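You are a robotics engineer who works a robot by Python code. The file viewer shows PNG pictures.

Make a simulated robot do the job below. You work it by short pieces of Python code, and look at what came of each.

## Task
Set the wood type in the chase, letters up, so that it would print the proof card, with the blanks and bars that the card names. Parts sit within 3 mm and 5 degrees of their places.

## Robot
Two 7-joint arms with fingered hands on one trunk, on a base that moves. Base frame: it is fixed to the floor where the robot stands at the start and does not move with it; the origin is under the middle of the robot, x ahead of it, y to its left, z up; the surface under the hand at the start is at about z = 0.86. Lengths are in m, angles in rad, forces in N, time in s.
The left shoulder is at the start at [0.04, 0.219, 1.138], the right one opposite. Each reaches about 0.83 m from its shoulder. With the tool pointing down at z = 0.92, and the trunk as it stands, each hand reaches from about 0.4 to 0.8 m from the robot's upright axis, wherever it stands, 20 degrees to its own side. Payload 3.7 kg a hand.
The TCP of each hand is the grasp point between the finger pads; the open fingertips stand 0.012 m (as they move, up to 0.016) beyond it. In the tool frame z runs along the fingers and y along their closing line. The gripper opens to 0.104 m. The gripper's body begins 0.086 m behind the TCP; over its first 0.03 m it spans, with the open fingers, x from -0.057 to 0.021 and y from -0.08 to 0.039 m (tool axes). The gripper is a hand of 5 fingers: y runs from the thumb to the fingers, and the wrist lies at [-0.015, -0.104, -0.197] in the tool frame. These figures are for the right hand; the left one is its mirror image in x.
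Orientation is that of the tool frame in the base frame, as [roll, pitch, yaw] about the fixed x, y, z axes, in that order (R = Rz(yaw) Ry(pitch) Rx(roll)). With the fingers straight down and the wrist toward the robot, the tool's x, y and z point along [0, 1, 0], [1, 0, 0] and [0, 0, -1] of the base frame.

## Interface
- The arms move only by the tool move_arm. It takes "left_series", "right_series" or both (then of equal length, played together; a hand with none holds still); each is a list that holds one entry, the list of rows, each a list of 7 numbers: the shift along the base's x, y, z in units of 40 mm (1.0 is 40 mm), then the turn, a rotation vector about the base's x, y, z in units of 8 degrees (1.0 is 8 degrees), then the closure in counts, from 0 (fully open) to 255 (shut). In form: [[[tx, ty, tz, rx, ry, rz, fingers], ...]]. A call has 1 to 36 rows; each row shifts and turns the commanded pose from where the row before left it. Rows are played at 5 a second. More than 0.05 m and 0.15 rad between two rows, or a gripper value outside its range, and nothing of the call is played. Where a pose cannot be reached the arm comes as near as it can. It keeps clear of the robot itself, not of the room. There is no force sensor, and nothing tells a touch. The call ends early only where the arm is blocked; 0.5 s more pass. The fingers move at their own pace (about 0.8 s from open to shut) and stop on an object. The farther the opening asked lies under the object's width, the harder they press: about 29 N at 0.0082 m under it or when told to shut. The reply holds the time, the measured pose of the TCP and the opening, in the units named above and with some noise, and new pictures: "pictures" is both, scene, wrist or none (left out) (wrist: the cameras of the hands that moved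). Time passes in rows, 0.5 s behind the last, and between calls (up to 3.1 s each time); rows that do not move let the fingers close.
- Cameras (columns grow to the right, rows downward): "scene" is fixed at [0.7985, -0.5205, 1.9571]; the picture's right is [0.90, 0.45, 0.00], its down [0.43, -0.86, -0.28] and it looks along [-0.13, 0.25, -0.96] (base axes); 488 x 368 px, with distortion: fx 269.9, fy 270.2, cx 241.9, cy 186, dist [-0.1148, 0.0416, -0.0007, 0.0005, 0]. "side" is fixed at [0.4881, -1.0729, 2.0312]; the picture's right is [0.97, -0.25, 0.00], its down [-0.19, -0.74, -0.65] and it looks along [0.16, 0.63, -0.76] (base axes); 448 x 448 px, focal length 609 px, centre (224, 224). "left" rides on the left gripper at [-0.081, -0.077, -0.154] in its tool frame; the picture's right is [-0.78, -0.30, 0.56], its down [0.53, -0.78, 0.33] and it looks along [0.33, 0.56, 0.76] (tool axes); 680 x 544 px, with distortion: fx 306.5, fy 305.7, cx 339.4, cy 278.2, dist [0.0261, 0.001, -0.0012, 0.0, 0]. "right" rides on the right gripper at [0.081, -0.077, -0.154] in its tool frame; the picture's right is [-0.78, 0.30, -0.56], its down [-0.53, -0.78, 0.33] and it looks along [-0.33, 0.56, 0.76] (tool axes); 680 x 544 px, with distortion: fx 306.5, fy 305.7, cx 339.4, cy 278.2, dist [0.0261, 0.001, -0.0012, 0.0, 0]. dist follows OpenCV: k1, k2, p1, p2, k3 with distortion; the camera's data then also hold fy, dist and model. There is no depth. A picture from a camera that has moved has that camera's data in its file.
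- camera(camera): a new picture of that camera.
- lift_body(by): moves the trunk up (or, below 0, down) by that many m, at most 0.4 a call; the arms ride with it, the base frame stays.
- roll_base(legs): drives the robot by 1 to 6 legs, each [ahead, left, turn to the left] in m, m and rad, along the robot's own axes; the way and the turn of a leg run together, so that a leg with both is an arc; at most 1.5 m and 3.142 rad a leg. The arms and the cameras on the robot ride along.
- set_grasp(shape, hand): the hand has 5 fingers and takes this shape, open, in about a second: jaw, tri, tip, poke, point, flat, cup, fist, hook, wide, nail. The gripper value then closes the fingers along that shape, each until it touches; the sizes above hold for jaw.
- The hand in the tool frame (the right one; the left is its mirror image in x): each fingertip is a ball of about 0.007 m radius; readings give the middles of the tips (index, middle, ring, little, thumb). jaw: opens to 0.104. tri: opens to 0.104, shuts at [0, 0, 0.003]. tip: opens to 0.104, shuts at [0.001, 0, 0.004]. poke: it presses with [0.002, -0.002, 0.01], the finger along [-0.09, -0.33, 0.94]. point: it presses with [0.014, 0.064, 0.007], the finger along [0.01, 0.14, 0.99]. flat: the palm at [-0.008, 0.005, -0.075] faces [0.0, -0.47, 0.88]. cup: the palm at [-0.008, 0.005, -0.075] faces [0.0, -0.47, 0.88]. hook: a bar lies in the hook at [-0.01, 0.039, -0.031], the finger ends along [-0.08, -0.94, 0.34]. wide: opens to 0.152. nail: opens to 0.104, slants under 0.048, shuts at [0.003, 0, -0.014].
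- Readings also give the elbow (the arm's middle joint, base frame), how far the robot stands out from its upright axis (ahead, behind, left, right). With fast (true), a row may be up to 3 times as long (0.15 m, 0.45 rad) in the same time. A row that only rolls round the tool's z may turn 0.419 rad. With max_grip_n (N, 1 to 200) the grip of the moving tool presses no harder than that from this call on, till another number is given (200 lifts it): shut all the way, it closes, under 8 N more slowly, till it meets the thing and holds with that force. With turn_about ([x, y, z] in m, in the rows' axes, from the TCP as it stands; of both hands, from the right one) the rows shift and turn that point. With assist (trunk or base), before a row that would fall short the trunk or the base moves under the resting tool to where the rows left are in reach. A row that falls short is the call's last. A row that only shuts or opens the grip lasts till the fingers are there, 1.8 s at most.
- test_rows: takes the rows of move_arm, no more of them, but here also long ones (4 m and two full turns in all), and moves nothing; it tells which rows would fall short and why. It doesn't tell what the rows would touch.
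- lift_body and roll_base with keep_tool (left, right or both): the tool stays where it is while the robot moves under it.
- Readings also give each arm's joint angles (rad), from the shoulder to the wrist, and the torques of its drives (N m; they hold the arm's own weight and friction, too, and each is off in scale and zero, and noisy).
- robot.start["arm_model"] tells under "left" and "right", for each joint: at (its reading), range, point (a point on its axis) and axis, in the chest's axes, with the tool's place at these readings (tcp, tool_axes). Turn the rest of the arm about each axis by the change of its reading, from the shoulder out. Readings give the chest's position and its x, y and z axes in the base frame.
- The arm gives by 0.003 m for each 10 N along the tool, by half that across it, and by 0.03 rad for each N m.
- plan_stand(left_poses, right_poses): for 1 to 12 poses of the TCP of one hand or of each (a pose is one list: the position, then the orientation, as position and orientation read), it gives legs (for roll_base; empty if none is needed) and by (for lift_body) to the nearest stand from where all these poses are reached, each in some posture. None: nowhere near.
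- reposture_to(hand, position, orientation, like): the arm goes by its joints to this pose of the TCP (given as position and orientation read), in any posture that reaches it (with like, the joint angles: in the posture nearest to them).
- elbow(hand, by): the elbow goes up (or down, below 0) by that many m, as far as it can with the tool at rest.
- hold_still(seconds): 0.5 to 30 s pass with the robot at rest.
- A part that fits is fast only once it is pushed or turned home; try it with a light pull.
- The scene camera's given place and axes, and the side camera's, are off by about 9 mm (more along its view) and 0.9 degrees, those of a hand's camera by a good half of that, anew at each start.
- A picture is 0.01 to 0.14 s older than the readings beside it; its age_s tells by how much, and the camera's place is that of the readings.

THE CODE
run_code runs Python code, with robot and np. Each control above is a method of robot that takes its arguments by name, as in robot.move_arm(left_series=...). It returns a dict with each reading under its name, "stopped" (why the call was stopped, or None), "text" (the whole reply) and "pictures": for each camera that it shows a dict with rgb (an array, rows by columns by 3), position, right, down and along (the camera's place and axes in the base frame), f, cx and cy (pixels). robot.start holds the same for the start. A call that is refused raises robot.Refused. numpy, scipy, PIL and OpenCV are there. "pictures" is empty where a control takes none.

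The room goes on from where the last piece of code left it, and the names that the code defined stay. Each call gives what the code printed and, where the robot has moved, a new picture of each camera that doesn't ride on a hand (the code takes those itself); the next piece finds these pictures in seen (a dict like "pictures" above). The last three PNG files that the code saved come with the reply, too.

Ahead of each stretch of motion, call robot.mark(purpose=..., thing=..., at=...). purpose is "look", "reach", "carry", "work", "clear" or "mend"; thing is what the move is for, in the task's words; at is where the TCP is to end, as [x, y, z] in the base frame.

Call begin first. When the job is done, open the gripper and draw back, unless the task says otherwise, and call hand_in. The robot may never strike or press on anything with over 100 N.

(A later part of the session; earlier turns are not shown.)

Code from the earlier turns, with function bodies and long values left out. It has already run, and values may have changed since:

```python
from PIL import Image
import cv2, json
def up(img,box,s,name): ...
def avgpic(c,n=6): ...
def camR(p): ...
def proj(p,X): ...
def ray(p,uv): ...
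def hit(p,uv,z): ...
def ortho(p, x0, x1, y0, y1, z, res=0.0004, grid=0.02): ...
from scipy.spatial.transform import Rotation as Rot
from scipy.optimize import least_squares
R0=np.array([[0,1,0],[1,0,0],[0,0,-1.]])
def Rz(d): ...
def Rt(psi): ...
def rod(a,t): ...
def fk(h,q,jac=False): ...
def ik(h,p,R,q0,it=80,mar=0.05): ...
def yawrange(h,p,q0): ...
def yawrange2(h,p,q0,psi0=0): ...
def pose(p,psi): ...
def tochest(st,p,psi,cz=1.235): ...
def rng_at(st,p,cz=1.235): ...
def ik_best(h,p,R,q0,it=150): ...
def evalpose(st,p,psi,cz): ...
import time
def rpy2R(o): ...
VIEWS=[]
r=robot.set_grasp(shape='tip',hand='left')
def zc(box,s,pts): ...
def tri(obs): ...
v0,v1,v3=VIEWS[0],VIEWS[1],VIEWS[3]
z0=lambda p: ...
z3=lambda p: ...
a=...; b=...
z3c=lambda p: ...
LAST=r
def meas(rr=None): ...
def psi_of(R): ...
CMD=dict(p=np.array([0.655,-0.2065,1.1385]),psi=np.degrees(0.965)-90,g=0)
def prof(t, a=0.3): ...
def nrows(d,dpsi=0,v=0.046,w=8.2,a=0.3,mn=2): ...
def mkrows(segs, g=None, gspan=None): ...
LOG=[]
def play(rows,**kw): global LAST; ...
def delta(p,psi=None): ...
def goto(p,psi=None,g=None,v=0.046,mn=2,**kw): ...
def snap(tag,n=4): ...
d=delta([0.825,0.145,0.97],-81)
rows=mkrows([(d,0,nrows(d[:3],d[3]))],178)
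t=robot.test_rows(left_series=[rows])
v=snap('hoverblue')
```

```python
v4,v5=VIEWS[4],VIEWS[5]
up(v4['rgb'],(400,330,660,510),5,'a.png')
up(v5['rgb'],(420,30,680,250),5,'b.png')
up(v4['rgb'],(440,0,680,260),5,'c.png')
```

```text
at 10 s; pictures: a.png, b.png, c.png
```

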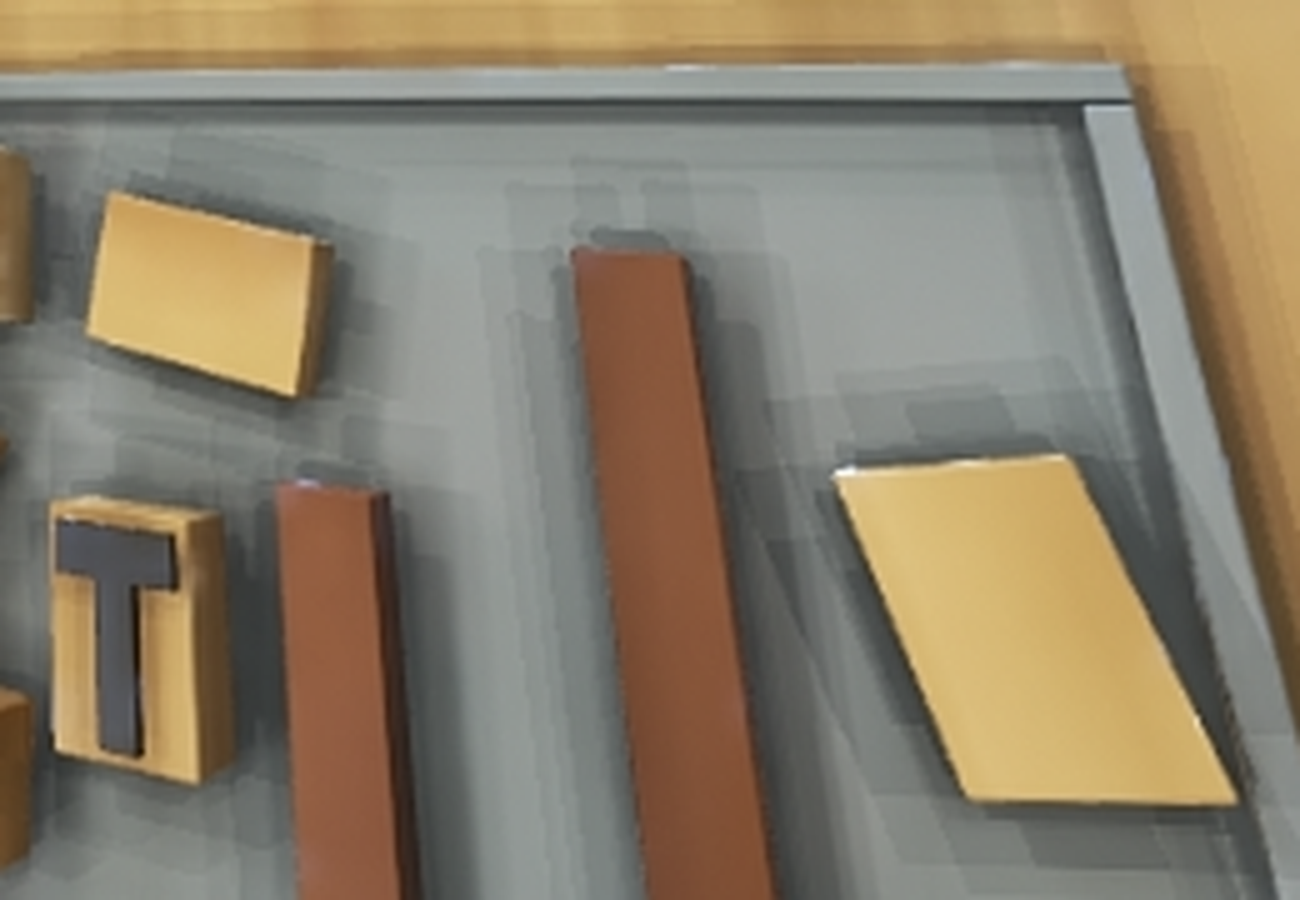

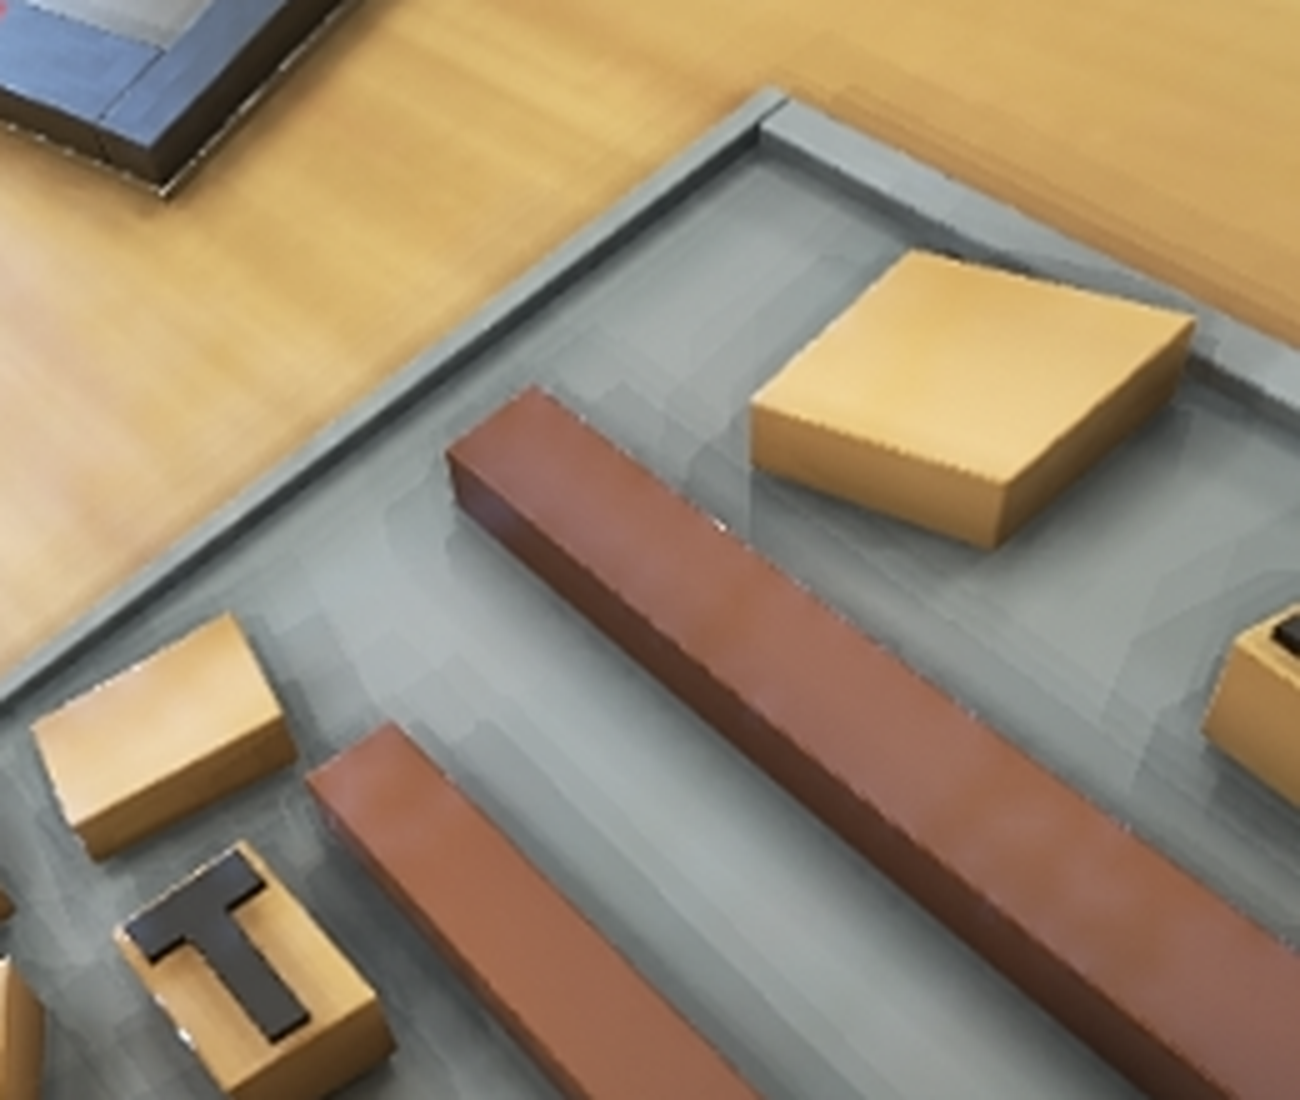

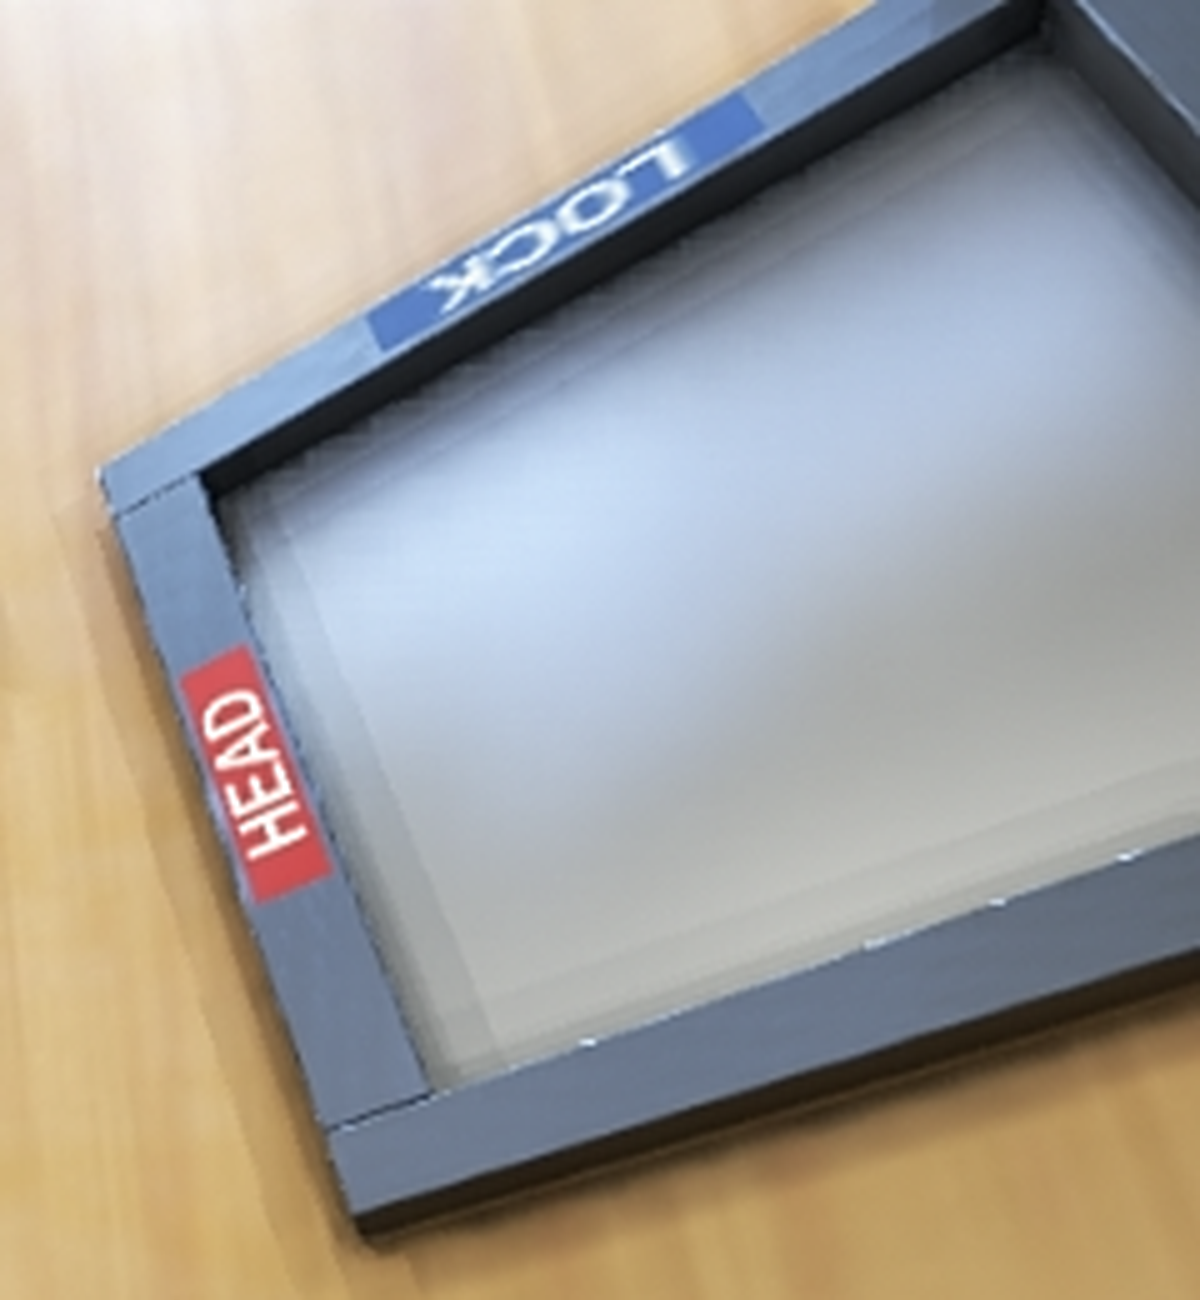

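```python
z4=lambda p: zc((400,330),5,p); z5=lambda p: zc((420,30),5,p); z4c=lambda p: zc((440,0),5,p); z0b=lambda p: zc((400,90),7,p)
OBS={
'b1a':{0:z0((843,218)),3:z3((822,312)),4:z4((112,192)),5:z5((33,730))},
'b1b':{0:z0((757,290)),3:z3((753,405)),4:z4((87,335)),5:z5((76,825))},
'b1c':{0:z0((820,343)),3:z3((850,524)),4:z4((295,398)),5:z5((284,715))},
'b1d':{0:z0((908,275)),4:z4((315,240)),5:z5((230,612))},
'b2a':{0:z0b((1000,284)),4:z4((833,473)),5:z5((751,402))},
'b2b':{0:z0b((1175,325)),4:z4((1070,455)),5:z5((913,250))},
'b2c':{0:z0b((987,546)),4:z4((1237,803)),5:z5((1194,320))},
'b2d':{0:z0b((822,494)),4:z4((966,798)),5:z5((1005,485))},
'tray':{0:z0((1385,343)),3:z3((1385,595)),4:z4((1122,65)),5:z5((772,86))},
'bar2a':{0:z0b((1018,65)),4:z4((572,250)),5:z5((447,452))},
'bar2b':{0:z0b((1091,97)),4:z4((683,255)),5:z5((535,385))},
'bar1a':{0:z0b((585,165)),4:z4((277,484)),5:z5((304,778))},
'chTL':{3:z3c((88,888)),4:z4c((353,1215)),5:z5((150,155))},
'chTLi':{3:z3c((174,830)),4:z4c((432,1092)),5:z5((163,50))},
'chTR':{3:z3c((210,88)),4:z4c((98,470))},
'chTRi':{3:z3c((268,150)),4:z4c((198,473))},
}
# nominal mount from readings
def mount(v):
    p,R=v['tcp']; return R.T@(v['position']-p), camR(v)@R
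Mp=np.mean([mount(v)[0] for v in VIEWS],0); MR=Rot.from_matrix([mount(v)[1] for v in VIEWS]).mean().as_matrix()
print(Mp,np.std([mount(v)[0] for v in VIEWS],0),MR)
def tool_prior(v):
    p,R=v['tcp']; R2=camR(v).T@MR
    Rm=Rot.from_matrix([R,R2]).mean().as_matrix(); p2=v['position']-Rm@Mp
    return (p+p2)/2,Rm
def rv(w):
    t=np.linalg.norm(w)
    return np.eye(3) if t<1e-12 else rod(w/t,t)
def mkcam(v,he,dp):
    if 'prior' not in v: v['prior']=tool_prior(v)
    p,R=v['prior']; R=rv(dp[3:6])@R; p=p+dp[:3]
    Rc=rv(he[3:6])@MR@R.T
    c={k:v[k] for k in('f','fy','cx','cy','dist','rgb')}
    c.update(position=p+R@(Mp+he[:3]),right=Rc[0],down=Rc[1],along=Rc[2],R=Rc,tp=p,tR=R); return c
def camR(p):
    if 'R' in p: return p['R']
    R=np.array([p['right'],p['down'],p['along']],float)
    U,S,V=np.linalg.svd(R); return U@V
names=list(OBS); vi=[0,3,4,5]
X0=np.array([tri([(VIEWS[i],uv) for i,uv in OBS[n].items()])[0] for n in names])
def res(x):
    he=x[:6]; dps=x[6:6+6*len(vi)].reshape(-1,6); X=x[6+6*len(vi):].reshape(-1,3)
    cams={i:mkcam(VIEWS[i],he,dp) for i,dp in zip(vi,dps)}
    o=[he[:3]/0.004,he[3:]/0.007,(dps[:,:3]/0.0005).ravel(),(dps[:,3:]/0.001).ravel()]
    for n,Xn in zip(names,X):
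        for i,uv in OBS[n].items(): o.append((proj(cams[i],Xn)-uv)/0.4)
    return np.concatenate(o)
s=least_squares(res,np.r_[np.zeros(30),X0.ravel()],loss='soft_l1',x_scale=0.001)
HE=s.x[:6]; print(HE,np.sqrt(np.diag(np.linalg.inv(s.jac.T@s.jac)))[:6]); print(s.x[6:30].reshape(-1,6).round(4)); print(np.std(s.fun[30:])*0.4)
for n,X in zip(names,s.x[30:].reshape(-1,3)): print(n,X.round(4))
DP={i:np.zeros(6) for i in range(len(VIEWS))}
for i,dp in zip(vi,s.x[6:30].reshape(-1,6)): DP[i]=dp
cam=lambda i: mkcam(VIEWS[i],HE,DP.get(i,np.zeros(6)))
Image.fromarray(ortho(cam(0),0.55,0.95,-0.08,0.3,0.882,0.0004,0.02)).save('a.png')
Image.fromarray(ortho(cam(5),0.55,0.95,-0.08,0.3,0.882,0.0004,0.02)).save('b.png')
```

```text
[-0.08128265 -0.0780445  -0.152587  ] [0.00059424 0.00080446 0.00081708] [[-0.77592955 -0.29539197  0.55738399]
 [ 0.53447713 -0.77717282  0.33216956]
 [ 0.33506347  0.55564917  0.76091161]]
[-5.17361969e-03  2.63383130e-03  2.69471385e-05 -6.36507278e-03
  5.39132196e-03 -1.28487151e-02] [0.00145898 0.00170144 0.00399959 0.00286141 0.00491586 0.00189268]
[[ 0.     -0.0001  0.0007 -0.0005 -0.0004  0.0001]
 [ 0.      0.0001  0.0003  0.0002  0.     -0.    ]
 [ 0.0001  0.0001 -0.0003  0.0002 -0.0001  0.    ]
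 [-0.0001 -0.     -0.0005  0.0001 -0.0003 -0.0002]]
0.48074504219401026
b1a [ 0.7446 -0.0218  0.8721]
b1b [0.7452 0.007  0.8741]
b1c [0.7059 0.0088 0.8741]
b1d [ 0.7048 -0.0189  0.8744]
b2a [6.291e-01 3.000e-04 8.744e-01]
b2b [ 0.603  -0.0091  0.8747]
b2c [0.5894 0.0282 0.8744]
b2d [0.6154 0.0378 0.8746]
tray [ 0.5942 -0.0673  0.8638]
bar2a [ 0.6637 -0.0254  0.874 ]
bar2b [ 0.6484 -0.0273  0.8746]
bar1a [0.7079 0.0235 0.8741]
chTL [ 0.6729 -0.1551  0.8687]
chTLi [ 0.6602 -0.1799  0.8707]
chTR [ 0.7406 -0.3699  0.872 ]
chTRi [ 0.7159 -0.3565  0.8729]
at 10 s; pictures: a.png, b.png
```

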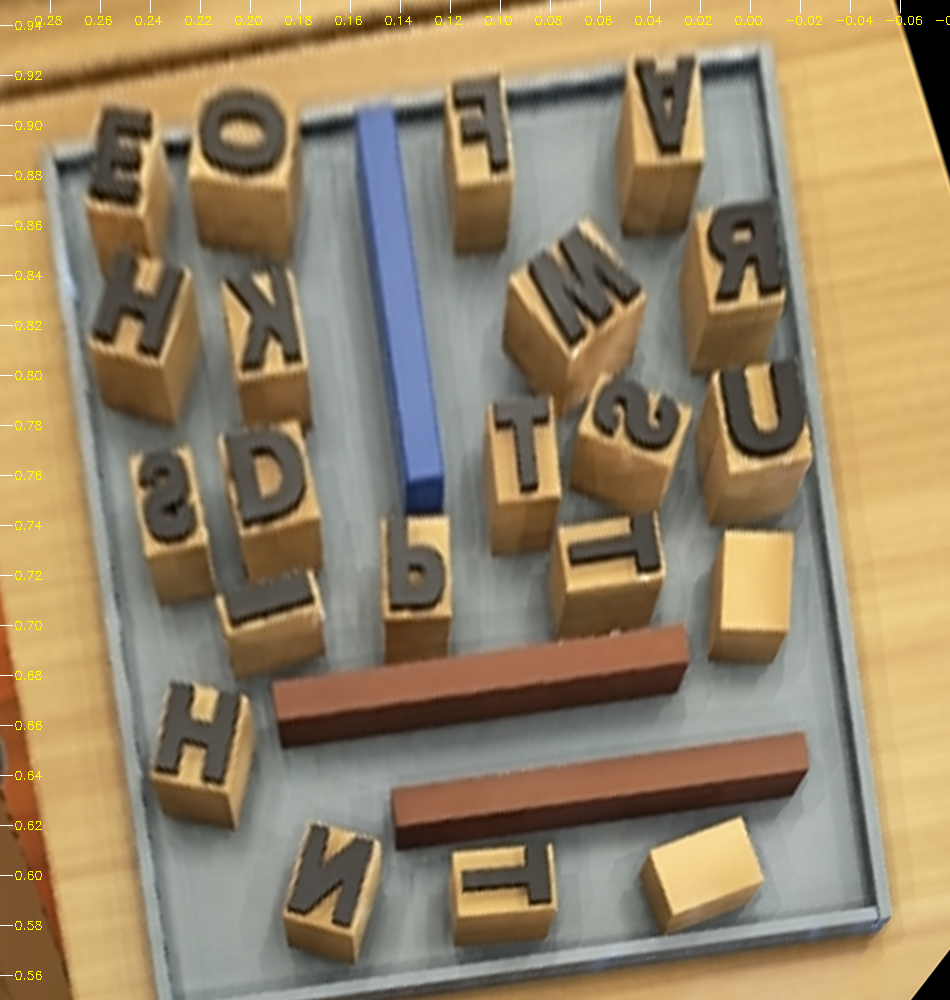

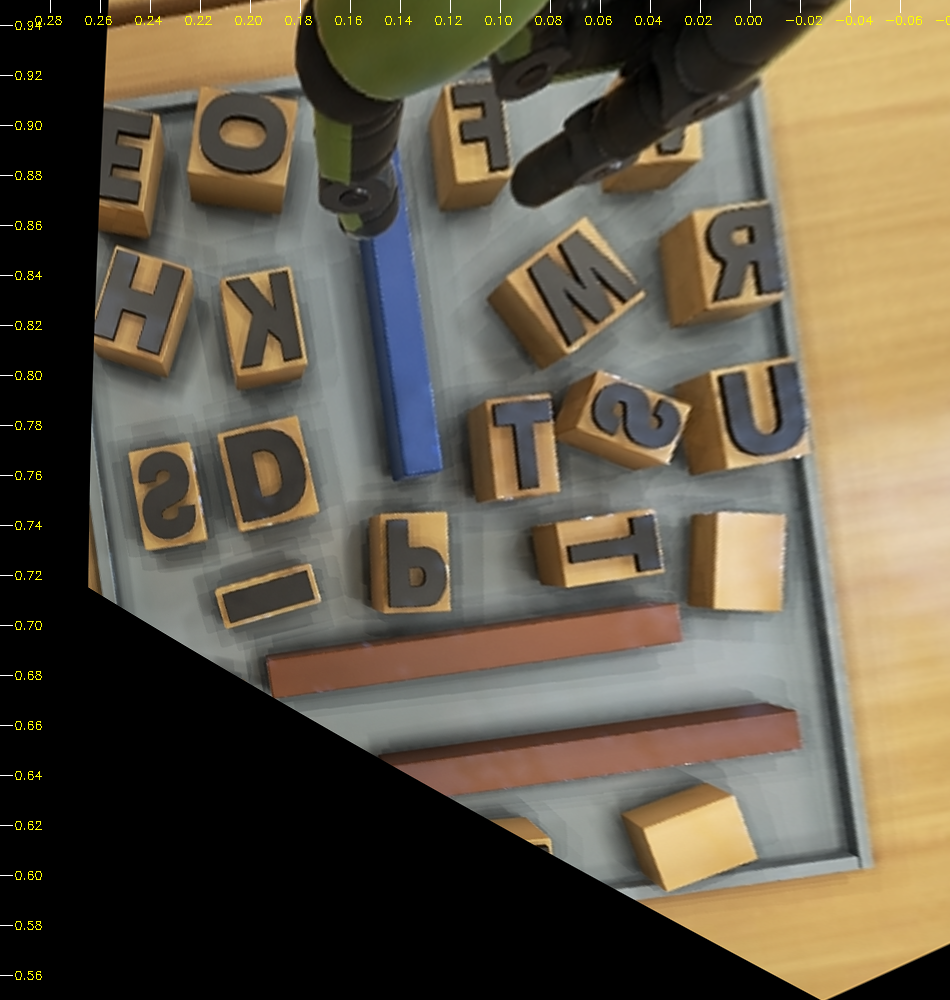

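```python
from scipy.ndimage import map_coordinates, gaussian_filter1d
from scipy.sparse import lil_matrix
init={'E':(123,155,-7),'O':(243,135,-6),'F':(478,124,5),'A':(662,104,178),'H1':(141,305,-15.5),'K':(263,321,8),'W':(577,285,37),'R':(741,255,8),'S1':(167,496,9),'D':(266,473,190.5),'T1':(522,444,4),'S2':(636,418,-114),'U':(760,410,8),'I':(268,595,-75),'P':(414,562,181),'T2':(610,546,-83),'H2':(200,735,-9),'N':(332,877,-14),'T3':(503,876,-87)}
PAR={'zt':0.859,'zc':0.859,'L':0.04,'HL':0.023,'HB':0.0153,'Lbr':0.168,'Wbr':0.015,'Lbl':0.150,'Wbl':0.015,'wb':0.028}
for k,w in dict(E=.024,O=.037,F=.023,A=.03,H=.031,K=.028,W=.038,R=.03,S=.0245,D=.032,T=.0255,U=.033,I=.015,P=.0275,N=.031).items(): PAR['w'+k]=w
OBJ={}
def addobj(n,x,y,phi,L,W,H,kind):
    PAR[n+'.x']=x;PAR[n+'.y']=y;PAR[n+'.a']=np.radians(phi); OBJ[n]=dict(L=L,W=W,H=H,kind=kind)
for n,(c,r_,a) in init.items(): addobj(n,0.95-r_*0.0004,0.30-c*0.0004,a,'L','w'+n[0],'HL','wood')
addobj('b1',0.7251,-0.0062,-3.5,'L','wb','HB','wood'); addobj('b2',0.6092,0.0143,-70,'L','wb','HB','wood')
addobj('br1',0.7005-0.084*np.sin(np.radians(7.5)),0.0225+0.084,7.5,'Wbr','Lbr','HB','brown')
addobj('br2',0.656-0.084*np.sin(np.radians(7.5)),-0.0263+0.083,7.5,'Wbr','Lbr','HB','brown')
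addobj('blue',0.838,0.1385,-82,'Wbl','Lbl','HB','blue')
PAR.update({'ch.x':0.6146,'ch.y':-0.2915,'ch.a':np.radians(17.7),'ch.L':0.153,'ch.W':0.186,'ch.t':0.019,'ch.H':0.012,
 'tr.x':0.749,'tr.y':0.106,'tr.a':np.radians(8.5),'tr.L':0.352,'tr.W':0.288,'tr.t':0.005,'tr.H':0.005})
def frame_boxes(n,P,zk):
    a=P[n+'.a'];c=np.array([P[n+'.x'],P[n+'.y']]);L=P[n+'.L'];W=P[n+'.W'];t=P[n+'.t'];H=P[n+'.H'];R=rod(np.array([0,0,1.]),a)
    o={}
    for nm,(u,v_,l,w) in {'h':(L/2+t/2,0,t,W+2*t),'f':(-L/2-t/2,0,t,W+2*t),'l':(0,W/2+t/2,L+2*t,t),'r':(0,-W/2-t/2,L+2*t,t)}.items():
        o[n+nm]=(np.r_[c,P[zk]]+R@[u,v_,0],R,np.array([l,w,H]))
    return o
# where each object is in each view: 'tray' (first place), 'hand', 'chase' or None
def where(n,v): return v.get('state',{}).get(n,'tray')
def obox(n,P,v,c):
    o=OBJ[n]; d=np.array([P[o['L']],P[o['W']],P[o['H']]]); w=where(n,v)
    if w is None: return None
    if w=='tray': return (np.array([P[n+'.x'],P[n+'.y'],P['zt']]),rod(np.array([0,0,1.]),P[n+'.a']),d)
    if w.startswith('hand'):
        k=n+'@'+w; Rl=rv(np.array([P[k+'.rx'],P[k+'.ry'],0]))@rod(np.array([0,0,1.]),P[k+'.a']); Rh=c['tR']@R0.T
        top=c['tp']+Rh@np.array([P[k+'.x'],P[k+'.y'],P[k+'.z']])
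        return (top-Rh@Rl@[0,0,d[2]],Rh@Rl,d)
    k=n+'@'+w  # in the chase frame
    Rc=rod(np.array([0,0,1.]),P['ch.a'])
    return (np.array([P['ch.x'],P['ch.y'],P['zc']])+Rc@[P[k+'.x'],P[k+'.y'],0],rod(np.array([0,0,1.]),P['ch.a']+P[k+'.a']),d)
def boxes(P,v,c,only=None):
    B={}
    for n in OBJ:
        if only is None or n in only:
            b=obox(n,P,v,c)
            if b is not None: B[n]=b
    if only is None or 'chh' in only or 'chf' in only or 'chl' in only or 'chr' in only: B.update(frame_boxes('ch',P,'zc'))
    if only is None or 'trh' in only or 'trf' in only or 'trl' in only or 'trr' in only: B.update(frame_boxes('tr',P,'zt'))
    return B
def bw(b,loc): return b[0]+(loc*b[2])@b[1].T
EDG=[]
for s_ in(-.5,.5):
    for w in (0,1):
        EDG.append(((s_,-.5,w),(s_,.5,w),(np.sign(s_),0,0),(0,0,2*w-1)))
        EDG.append(((-.5,s_,w),(.5,s_,w),(0,np.sign(s_),0),(0,0,2*w-1)))
    for t_ in(-.5,.5): EDG.append(((s_,t_,0),(s_,t_,1),(np.sign(s_),0,0),(0,np.sign(t_),0)))
EDG=[tuple(np.array(e,float) for e in E) for E in EDG]
def occluded(X,C,B,skip,grow=0.0):
    occ=np.zeros(len(X),bool)
    for n,b in B.items():
        if n==skip: continue
        d=b[2].copy()
        if n in OBJ and OBJ[n]['H']=='HL': d=d+[0,0,0.0015]
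        g=grow if n in OBJ else -0.0002
        o=(X-b[0])@b[1]; dr=(C-X)@b[1]; dr[np.abs(dr)<1e-9]=1e-9
        lo=np.array([-d[0]/2-g,-d[1]/2-g,0]);hi=np.array([d[0]/2+g,d[1]/2+g,d[2]+g])
        t1=(lo-o)/dr;t2=(hi-o)/dr; tn=np.minimum(t1,t2).max(1);tf=np.maximum(t1,t2).min(1)
        occ|=(tn<tf)&(tf>0.002)&(tn<1)
    return occ
def toolcam(he=None):
    he=HE if he is None else he; v=VIEWS[0]; Rc=rv(he[3:6])@MR
    c={k:v[k] for k in('f','fy','cx','cy','dist')}; c.update(position=Mp+he[:3],R=Rc); return c
def handmask(v):
    m=np.zeros((544,680),np.uint8)
    cv2.fillPoly(m,[np.array([(0,378),(70,332),(150,280),(210,232),(262,232),(305,250),(305,310),(318,345),(312,365),(330,395),(325,440),(285,450),(220,420),(195,480),(135,544),(0,544)])],1)
    tp=proj(toolcam(),v['tips'])
    ti=tuple(int(a) for a in tp[0]); tt=tuple(int(a) for a in tp[4])
    cv2.line(m,(285,268),ti,1,36); cv2.line(m,(290,405),tt,1,50)
    if v['tips'][1][2]>-0.02: cv2.circle(m,(295,285),28,1,-1)
    return m
def chan(img,kind):
    f=img.astype(np.float32)
    if kind=='wood': return f[...,0]-f[...,2]
    if kind=='brown': return 1.5*(f[...,0]-f[...,1])
    if kind=='blue': return f[...,2]-f[...,0]
    return f.mean(2)
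def measure(i,rng=2.0,only=None,step=2.5,P=None):
    P=P or PAR
    v=VIEWS[i]; c=cam(i); B=boxes(P,v,c); C=c['position']; M=handmask(v); out={}
    if 'ch_' not in v: v['ch_']={k:chan(v['rgb'],k) for k in('wood','brown','blue','I')}
    CH=v['ch_']; ts=np.arange(-rng-2,rng+2.01,0.25)
    for n,b in B.items():
        if only is not None and n not in only: continue
        kind=OBJ[n]['kind'] if n in OBJ else 'frame'; L_=[];U_=[];N_=[]
        for A,Bb,n1,n2 in EDG:
            XA,XB=bw(b,A),bw(b,Bb); mid=(XA+XB)/2; w=C-mid; w/=np.linalg.norm(w)
            if min((XA-C)@c['along'],(XB-C)@c['along'])<0.03: continue
            f1=w@(b[1]@n1); f2=w@(b[1]@n2)
            if max(f1,f2)<0.05: continue
            vert=n2[2]==0; top=n2[2]>0; bot=n2[2]<0
            if kind=='frame':
                ax=1 if n[2] in 'hf' else 0
                if vert or abs(Bb[ax]-A[ax])<0.5: continue
                inner=(n1[:2]@{'h':(-1,0),'f':(1,0),'l':(0,-1),'r':(0,1)}[n[2]])>0
                if bot and not inner: continue
            ua,ub=proj(c,np.array([XA,XB])); ln=np.linalg.norm(ub-ua)
            if ln<5 or ln>3000: continue
            st=step*(2 if kind!='wood' else 1)
            k=max(1,int((ln-4)/st)); s=(2+(ln-4)*(np.arange(k)+.5)/k)/ln
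            if kind=='frame' and inner:
                e=(P[n[:2]+'.t']+0.002)/b[2][ax]; s=s[(s>e)&(s<1-e)]
                if not len(s): continue
            loc=A+np.outer(s,Bb-A); X=bw(b,loc); uv=proj(c,X); tg=proj(c,X+(XB-XA)*0.01)-uv; tg/=np.linalg.norm(tg,axis=1,keepdims=True)
            nr=np.c_[-tg[:,1],tg[:,0]]
            crease=min(f1,f2)>0
            # outward (silhouette) or from face n2 to face n1 (crease)
            if crease: ref=proj(c,X-b[1]@n2*0.002)-uv
            else: ref=uv-proj(c,X-(b[1]@(n2 if f1>f2 else n1))*0.002)
            nr*=np.sign((ref*nr).sum(1))[:,None]
            if crease:
                dep=abs(n2)@b[2]; wid=np.abs(((proj(c,X-b[1]@n2*dep)-uv)*nr).sum(1))
                if vert: continue
            else: wid=np.full(len(X),9.)
            ok=(wid>2.5)&(uv[:,0]>5)&(uv[:,0]<674)&(uv[:,1]>5)&(uv[:,1]<538)
            if not crease and abs(min(f1,f2))<0.03: ok[:]=False
            if kind=='wood' and OBJ[n]['H']=='HL' and top and not crease:
                ins=0.0035 if abs(n1[0])>0 else 0.0013
                if -f1/f2*0.002>ins-0.0006: continue
            if not ok.any(): continue
            ok[ok]&=M[uv[ok,1].round().astype(int),uv[ok,0].round().astype(int)]==0
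            if not ok.any(): continue
            ok&=~occluded(X+np.array([0,0,0.0004])*bot,C,B,n,0.0002)
            if not ok.any(): continue
            loc,uv,nr,tg=loc[ok],uv[ok],nr[ok],tg[ok]
            S=uv[:,None,None,:]+ts[None,:,None,None]*nr[:,None,None,:]+np.array([-1,0,1.])[None,None,:,None]*tg[:,None,None,:]
            def pr(ch): return gaussian_filter1d(map_coordinates(CH[ch],[S[...,1],S[...,0]],order=1,mode='nearest').mean(2),2.0,axis=1,order=1)*4
            if kind=='frame':
                if crease: G=-pr('I');thr=6
                elif bot: G=pr('I');thr=5
                elif inner: G=np.abs(pr('I'));thr=6
                else: G=pr('wood');thr=12
            elif crease: G=-pr('I');thr=5
            else: G=-pr(kind);thr=10
            Gw=G*np.exp(-0.5*(ts/(rng*0.9))**2); pk=(G[:,1:-1]>=G[:,:-2])&(G[:,1:-1]>G[:,2:])&(np.abs(ts[1:-1])<=rng)
            sc=np.where(pk,Gw[:,1:-1],-1); j=sc.argmax(1)+1; ar=np.arange(len(j)); good=(sc.max(1)>0)&(G[ar,j]>thr)
            den=G[ar,j-1]-2*G[ar,j]+G[ar,j+1]; off=ts[j]+0.25*0.5*(G[ar,j-1]-G[ar,j+1])/np.where(np.abs(den)<1e-6,-1e-6,den)
            L_.append(loc[good]);U_.append((uv+off[:,None]*nr)[good]);N_.append(np.c_[nr,np.full(len(nr),0.5 if bot else 1.0),np.full(len(nr),0 if crease else 1)][good])
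        if L_ and sum(map(len,L_)): out[n]=(np.vstack(L_),np.vstack(U_),np.vstack(N_))
    return out
def draw(i,box=None,s=3,name='a.png',ms=None,only=None):
    v=VIEWS[i]; c=cam(i); B=boxes(PAR,v,c); box=box or (0,0,680,544)
    im=Image.fromarray(v['rgb']).crop(box); im=np.array(im.resize((im.width*s,im.height*s),Image.LANCZOS))
    f=lambda uv: ((uv+0.5-box[:2])*s-0.5)
    for n,b in B.items():
        if only is not None and n not in only: continue
        for A,Bb,n1,n2 in EDG:
            X=bw(b,A+np.outer(np.linspace(0,1,max(4,int(np.linalg.norm((Bb-A)*b[2])/0.002))),Bb-A)); w=c['position']-X[len(X)//2]
            if max(w@(b[1]@n1),w@(b[1]@n2))<0 or ((X-c['position'])@c['along']).min()<0.03: continue
            X=X[~occluded(X+[0,0,0.0003],c['position'],B,n)]
            for u in f(proj(c,X)):
                if np.abs(u).max()<1e4: cv2.circle(im,(int(round(u[0])),int(round(u[1]))),1,(0,255,0),-1)
    if ms:
        for n,(l,u,_) in ms.items():
            for p in f(u): cv2.circle(im,(int(round(p[0])),int(round(p[1]))),1,(255,0,0),-1)
    Image.fromarray(im).save(name)
draw(5,(300,0,680,544),3,'a.png',measure(5,3)); draw(0,(290,20,640,310),4,'b.png',measure(0,2)); draw(4,(250,0,680,544),2,'c.png',measure(4,3))
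```

```text
at 10 s; pictures: a.png, b.png, c.png
```

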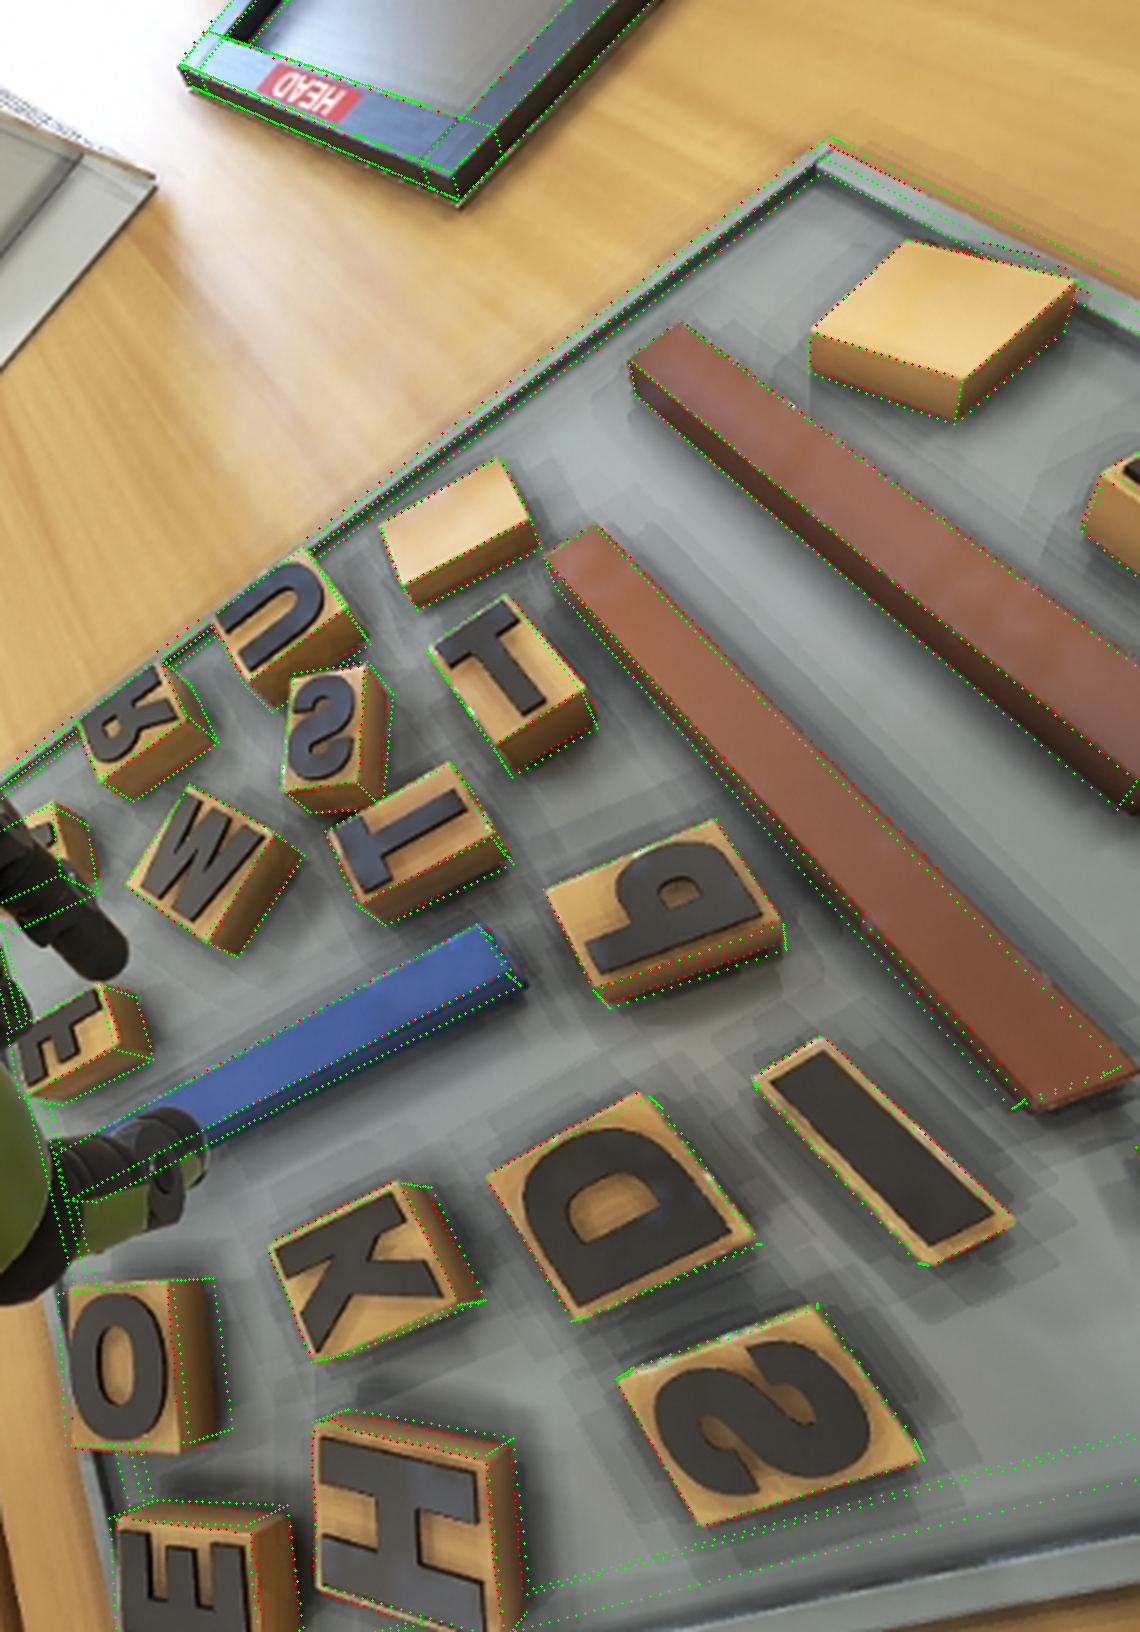

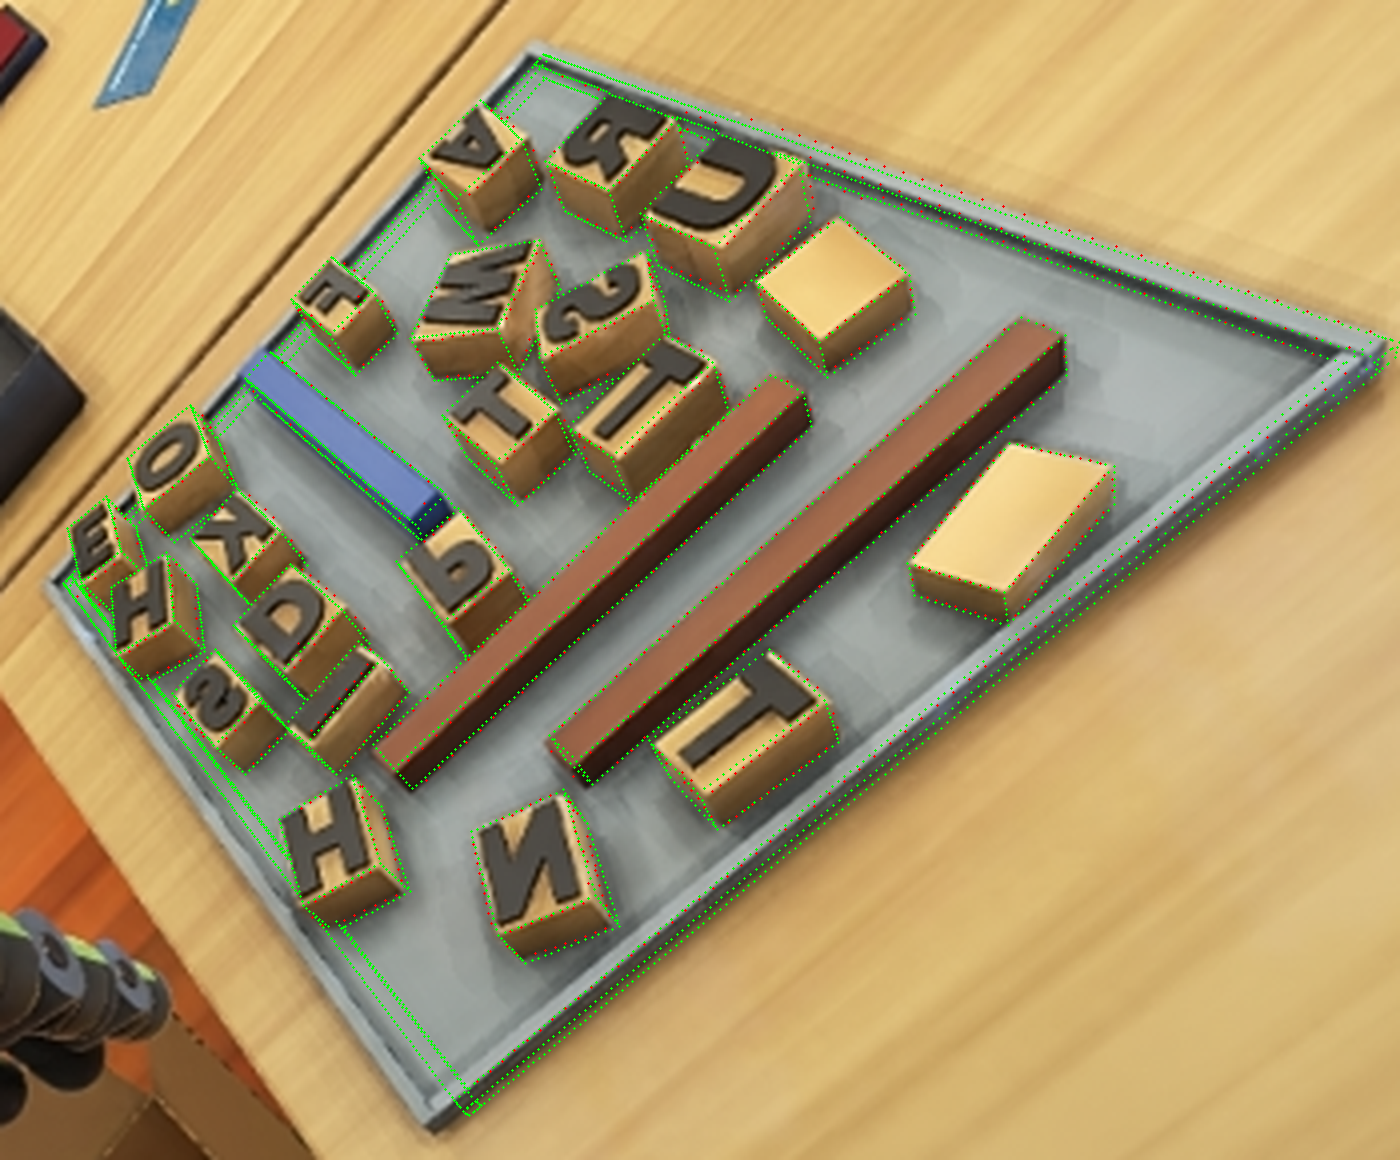

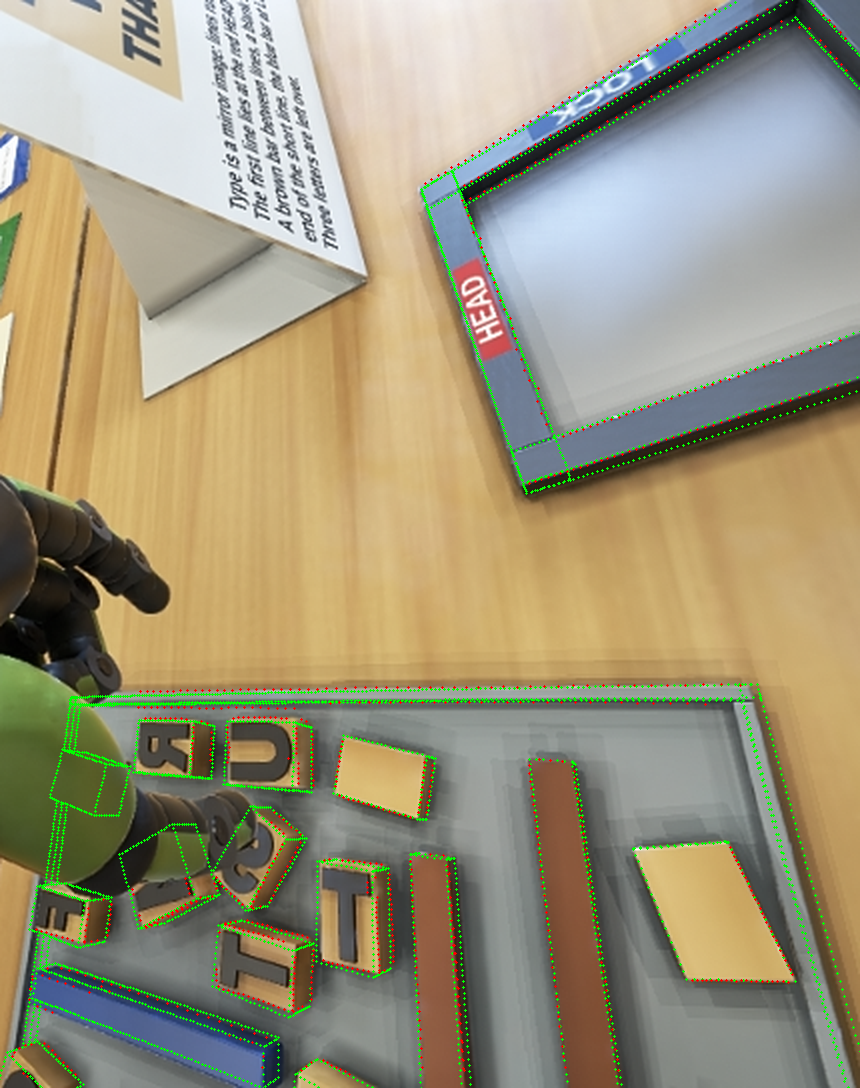

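```python
tc=hit(cam(0),z0([(533,42),(1385,343),(432,1112),(45,580)]),0.8638); print(tc)
PAR['tr.x'],PAR['tr.y']=tc[:,:2].mean(0); d=tc[0]-tc[1]+tc[3]-tc[2]; PAR['tr.a']=np.arctan2(d[1],d[0]); PAR['tr.L']=np.linalg.norm(d)/2-0.01; PAR['tr.W']=np.linalg.norm(tc[2]-tc[1]+tc[3]-tc[0])/2-0.01
class Rec(dict):
    def __init__(s,d): s.d=d; s.used=set()
    def __getitem__(s,k): s.used.add(k); return s.d[k]
PRI={}   # name -> (mean, sigma)
def onebox(n,P,v,c):
    if n in OBJ: return obox(n,P,v,c)
    return frame_boxes(n[:2],P,'zc' if n[:2]=='ch' else 'zt')[n]
def solve(MS,free=None,fit_he=False,iters=3,sig=0.5,verbose=False):
    global HE
    vis=list(MS); dep={}
    for i in vis:
        c=cam(i)
        for n in MS[i]:
            rc=Rec(PAR); onebox(n,rc,VIEWS[i],c); dep[i,n]=[k for k in rc.used if free is None or free(k)]
    keys=sorted({k for d in dep.values() for k in d}); ix={k:j for j,k in enumerate(keys)}; n0=len(keys); N=n0+6+6*len(vis); eps=1e-6
    for it in range(iters):
        Hh=np.zeros((N,N)); g=np.zeros(N); allr=[]
        for a,i in enumerate(vis):
            v=VIEWS[i]; dp=DP.setdefault(i,np.zeros(6)); c=mkcam(v,HE,dp); I6=np.eye(6)*eps
            cs=[mkcam(v,HE+I6[k],dp) for k in range(6)] if fit_he else []
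            cs+=[mkcam(v,HE,dp+I6[k]) for k in range(6)]
            cols0=(list(range(n0,n0+6)) if fit_he else [])+list(range(n0+6+6*a,n0+12+6*a))
            for n,(loc,U,Nn) in MS[i].items():
                f=lambda cc: ((proj(cc,bw(onebox(n,PAR,v,cc),loc))-U)*Nn[:,:2]).sum(1)
                r0=f(c); J=[]
                for k in dep[i,n]:
                    PAR[k]+=eps; J.append((f(c)-r0)/eps); PAR[k]-=eps
                J+=[(f(cc)-r0)/eps for cc in cs]; J=np.array(J).T
                w=Nn[:,2]**2/(1+(r0/sig)**2)/1.0**2
                cols=[ix[k] for k in dep[i,n]]+cols0
                Hh[np.ix_(cols,cols)]+=J.T@(J*w[:,None]); g[cols]+=J.T@(w*r0); allr.append(r0)
            sl=np.arange(n0+6+6*a,n0+12+6*a); w=1/np.array([0.0005]*3+[0.001]*3)**2; Hh[sl,sl]+=w; g[sl]+=w*dp
        sl=np.arange(n0,n0+6)
        if fit_he:
            w=1/np.array([0.004]*2+[HEZ[1]]+[0.007]*3)**2; Hh[sl,sl]+=w; g[sl]+=w*(HE-[0,0,HEZ[0],0,0,0])
        else: Hh[sl,sl]+=1
        for k,j in ix.items():
            if k in PRI: w=1/PRI[k][1]**2; Hh[j,j]+=w; g[j]+=w*(PAR[k]-PRI[k][0])
            Hh[j,j]+=1/(0.1 if k.endswith(('.a','.rx','.ry')) else 0.005)**2
        dx=-np.linalg.solve(Hh,g)
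        for k,j in ix.items(): PAR[k]+=dx[j]
        if fit_he: HE=HE+dx[n0:n0+6]
        for a,i in enumerate(vis): DP[i]=DP[i]+dx[n0+6+6*a:n0+12+6*a]
    sd=np.sqrt(np.diag(np.linalg.inv(Hh))); allr=np.concatenate(allr)
    if verbose: print('n',len(allr),'med|r|',np.median(np.abs(allr)).round(3))
    return {**{k:sd[j] for k,j in ix.items()},'he':sd[n0:n0+6]}
HEZ=(0,0.003)
t0=time.time()
for rng in (3.5,3,2,1.5,1.5):
    MS={i:measure(i,rng) for i in range(len(VIEWS))}
    SD=solve(MS,fit_he=True,sig=max(0.4,rng/4),verbose=True)
print(time.time()-t0); print('HE',HE.round(4),SD['he'].round(4))
for i in DP: print(i,(DP[i]*1000).round(1))
print({k:(round(v*1000,2),round(SD[k]*1000,2)) for k,v in PAR.items() if '.' not in k or k[:3] in('ch.','tr.')})
for n in OBJ: print(n,round(PAR[n+'.x'],4),round(PAR[n+'.y'],4),round(np.degrees(PAR[n+'.a']),1))
draw(5,(300,0,680,544),3,'a.png',MS[5]); draw(3,(410,230,650,485),5,'b.png',MS[3]); draw(4,(250,0,680,544),2,'c.png',MS[4])
```

```text
[[ 0.96298089 -0.01607382  0.8638    ]
 [ 0.59435696 -0.06684895  0.8638    ]
 [ 0.55372491  0.23560583  0.8638    ]
 [ 0.91951516  0.28861319  0.8638    ]]
n 6118 med|r| 0.174
n 6166 med|r| 0.159
n 6066 med|r| 0.147
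n 5959 med|r| 0.14
n 5938 med|r| 0.134
26.57428550720215
HE [-0.0065  0.0029  0.0001 -0.0044  0.0064 -0.0135] [0.0005 0.0005 0.0023 0.0008 0.0009 0.001 ]
0 [ 0.6 -0.1  0.6 -0.3 -0.5 -0. ]
1 [-0.6  0.  -0.1 -0.1  0.9  0.4]
2 [ 0.  -0.2  0.2 -0.1 -0.2 -0.1]
3 [-0.   0.   0.1  0.  -0.  -0.1]
4 [ 0.1  0.4 -0.3  0.7 -0.7 -0.2]
5 [-0.2 -0.2 -0.4 -0.5  0.3 -0.2]
{'zt': (np.float64(860.88), np.float64(2.31)), 'zc': (np.float64(858.94), np.float64(2.34)), 'L': (np.float64(40.05), np.float64(0.1)), 'HL': (np.float64(19.55), np.float64(0.17)), 'HB': (np.float64(14.31), np.float64(0.18)), 'Lbr': (np.float64(169.58), np.float64(0.89)), 'Wbr': (np.float64(15.46), np.float64(0.08)), 'Lbl': (np.float64(152.85), np.float64(1.27)), 'Wbl': (np.float64(15.25), np.float64(0.34)), 'wb': (np.float64(27.89), np.float64(0.13)), 'wE': (np.float64(23.35), np.float64(1.19)), 'wO': (np.float64(40.8), np.float64(0.39)), 'wF': (np.float64(23.44), np.float64(0.53)), 'wA': (np.float64(27.14), np.float64(1.01)), 'wH': (np.float64(32.36), np.float64(0.25)), 'wK': (np.float64(28.84), np.float64(0.34)), 'wW': (np.float64(39.51), np.float64(0.66)), 'wR': (np.float64(31.1), np.float64(0.46)), 'wS': (np.float64(25.11), np.float64(0.51)), 'wD': (np.float64(33.14), np.float64(4.48)), 'wT': (np.float64(25.78), np.float64(0.21)), 'wU': (np.float64(34.06), np.float64(0.44)), 'wI': (np.float64(15.71), np.float64(4.21)), 'wP': (np.float64(27.52), np.float64(0.35)), 'wN': (np.float64(31.43), np.float64(0.57)), 'ch.x': (np.float64(614.86), np.float64(0.49)), 'ch.y': (np.float64(-291.41), np.float64(0.5)), 'ch.a': (np.float64(309.51), np.float64(1.34)), 'ch.L': (np.float64(153.75), np.float64(0.27)), 'ch.W': (np.float64(188.07), np.float64(0.32)), 'ch.t': (np.float64(19.43), np.float64(0.12)), 'ch.H': (np.float64(12.07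), np.float64(0.48)), 'tr.x': (np.float64(755.44), np.float64(0.53)), 'tr.y': (np.float64(111.96), np.float64(0.54)), 'tr.a': (np.float64(139.8), np.float64(1.22)), 'tr.L': (np.float64(358.56), np.float64(0.5)), 'tr.W': (np.float64(298.82), np.float64(0.43)), 'tr.t': (np.float64(5.77), np.float64(0.09)), 'tr.H': (np.float64(4.2), np.float64(0.2))}
E 0.8867 0.2513 -9.2
O 0.8984 0.2021 -8.2
F 0.8982 0.1075 7.5
A 0.9059 0.0333 183.8
H1 0.8284 0.2446 -16.9
K 0.8214 0.1941 10.1
W 0.8355 0.0687 37.8
R 0.8483 0.0032 7.6
S1 0.751 0.2331 10.0
D 0.7602 0.1924 193.1
T1 0.7714 0.0899 6.3
S2 0.783 0.0455 -111.2
U 0.7848 -0.0055 10.3
I 0.7103 0.1925 -74.1
P 0.7242 0.1331 182.4
T2 0.73 0.0548 -81.5
H2 0.6568 0.2202 -10.5
N 0.6002 0.1675 -15.4
T3 0.599 0.0974 -85.7
b1 0.7246 -0.0058 -2.5
b2 0.6087 0.0144 -69.5
br1 0.6877 0.1067 8.0
br2 0.6442 0.0577 7.8
blue 0.8386 0.1404 -80.2
at 10 s; pictures: a.png, b.png, c.png
```

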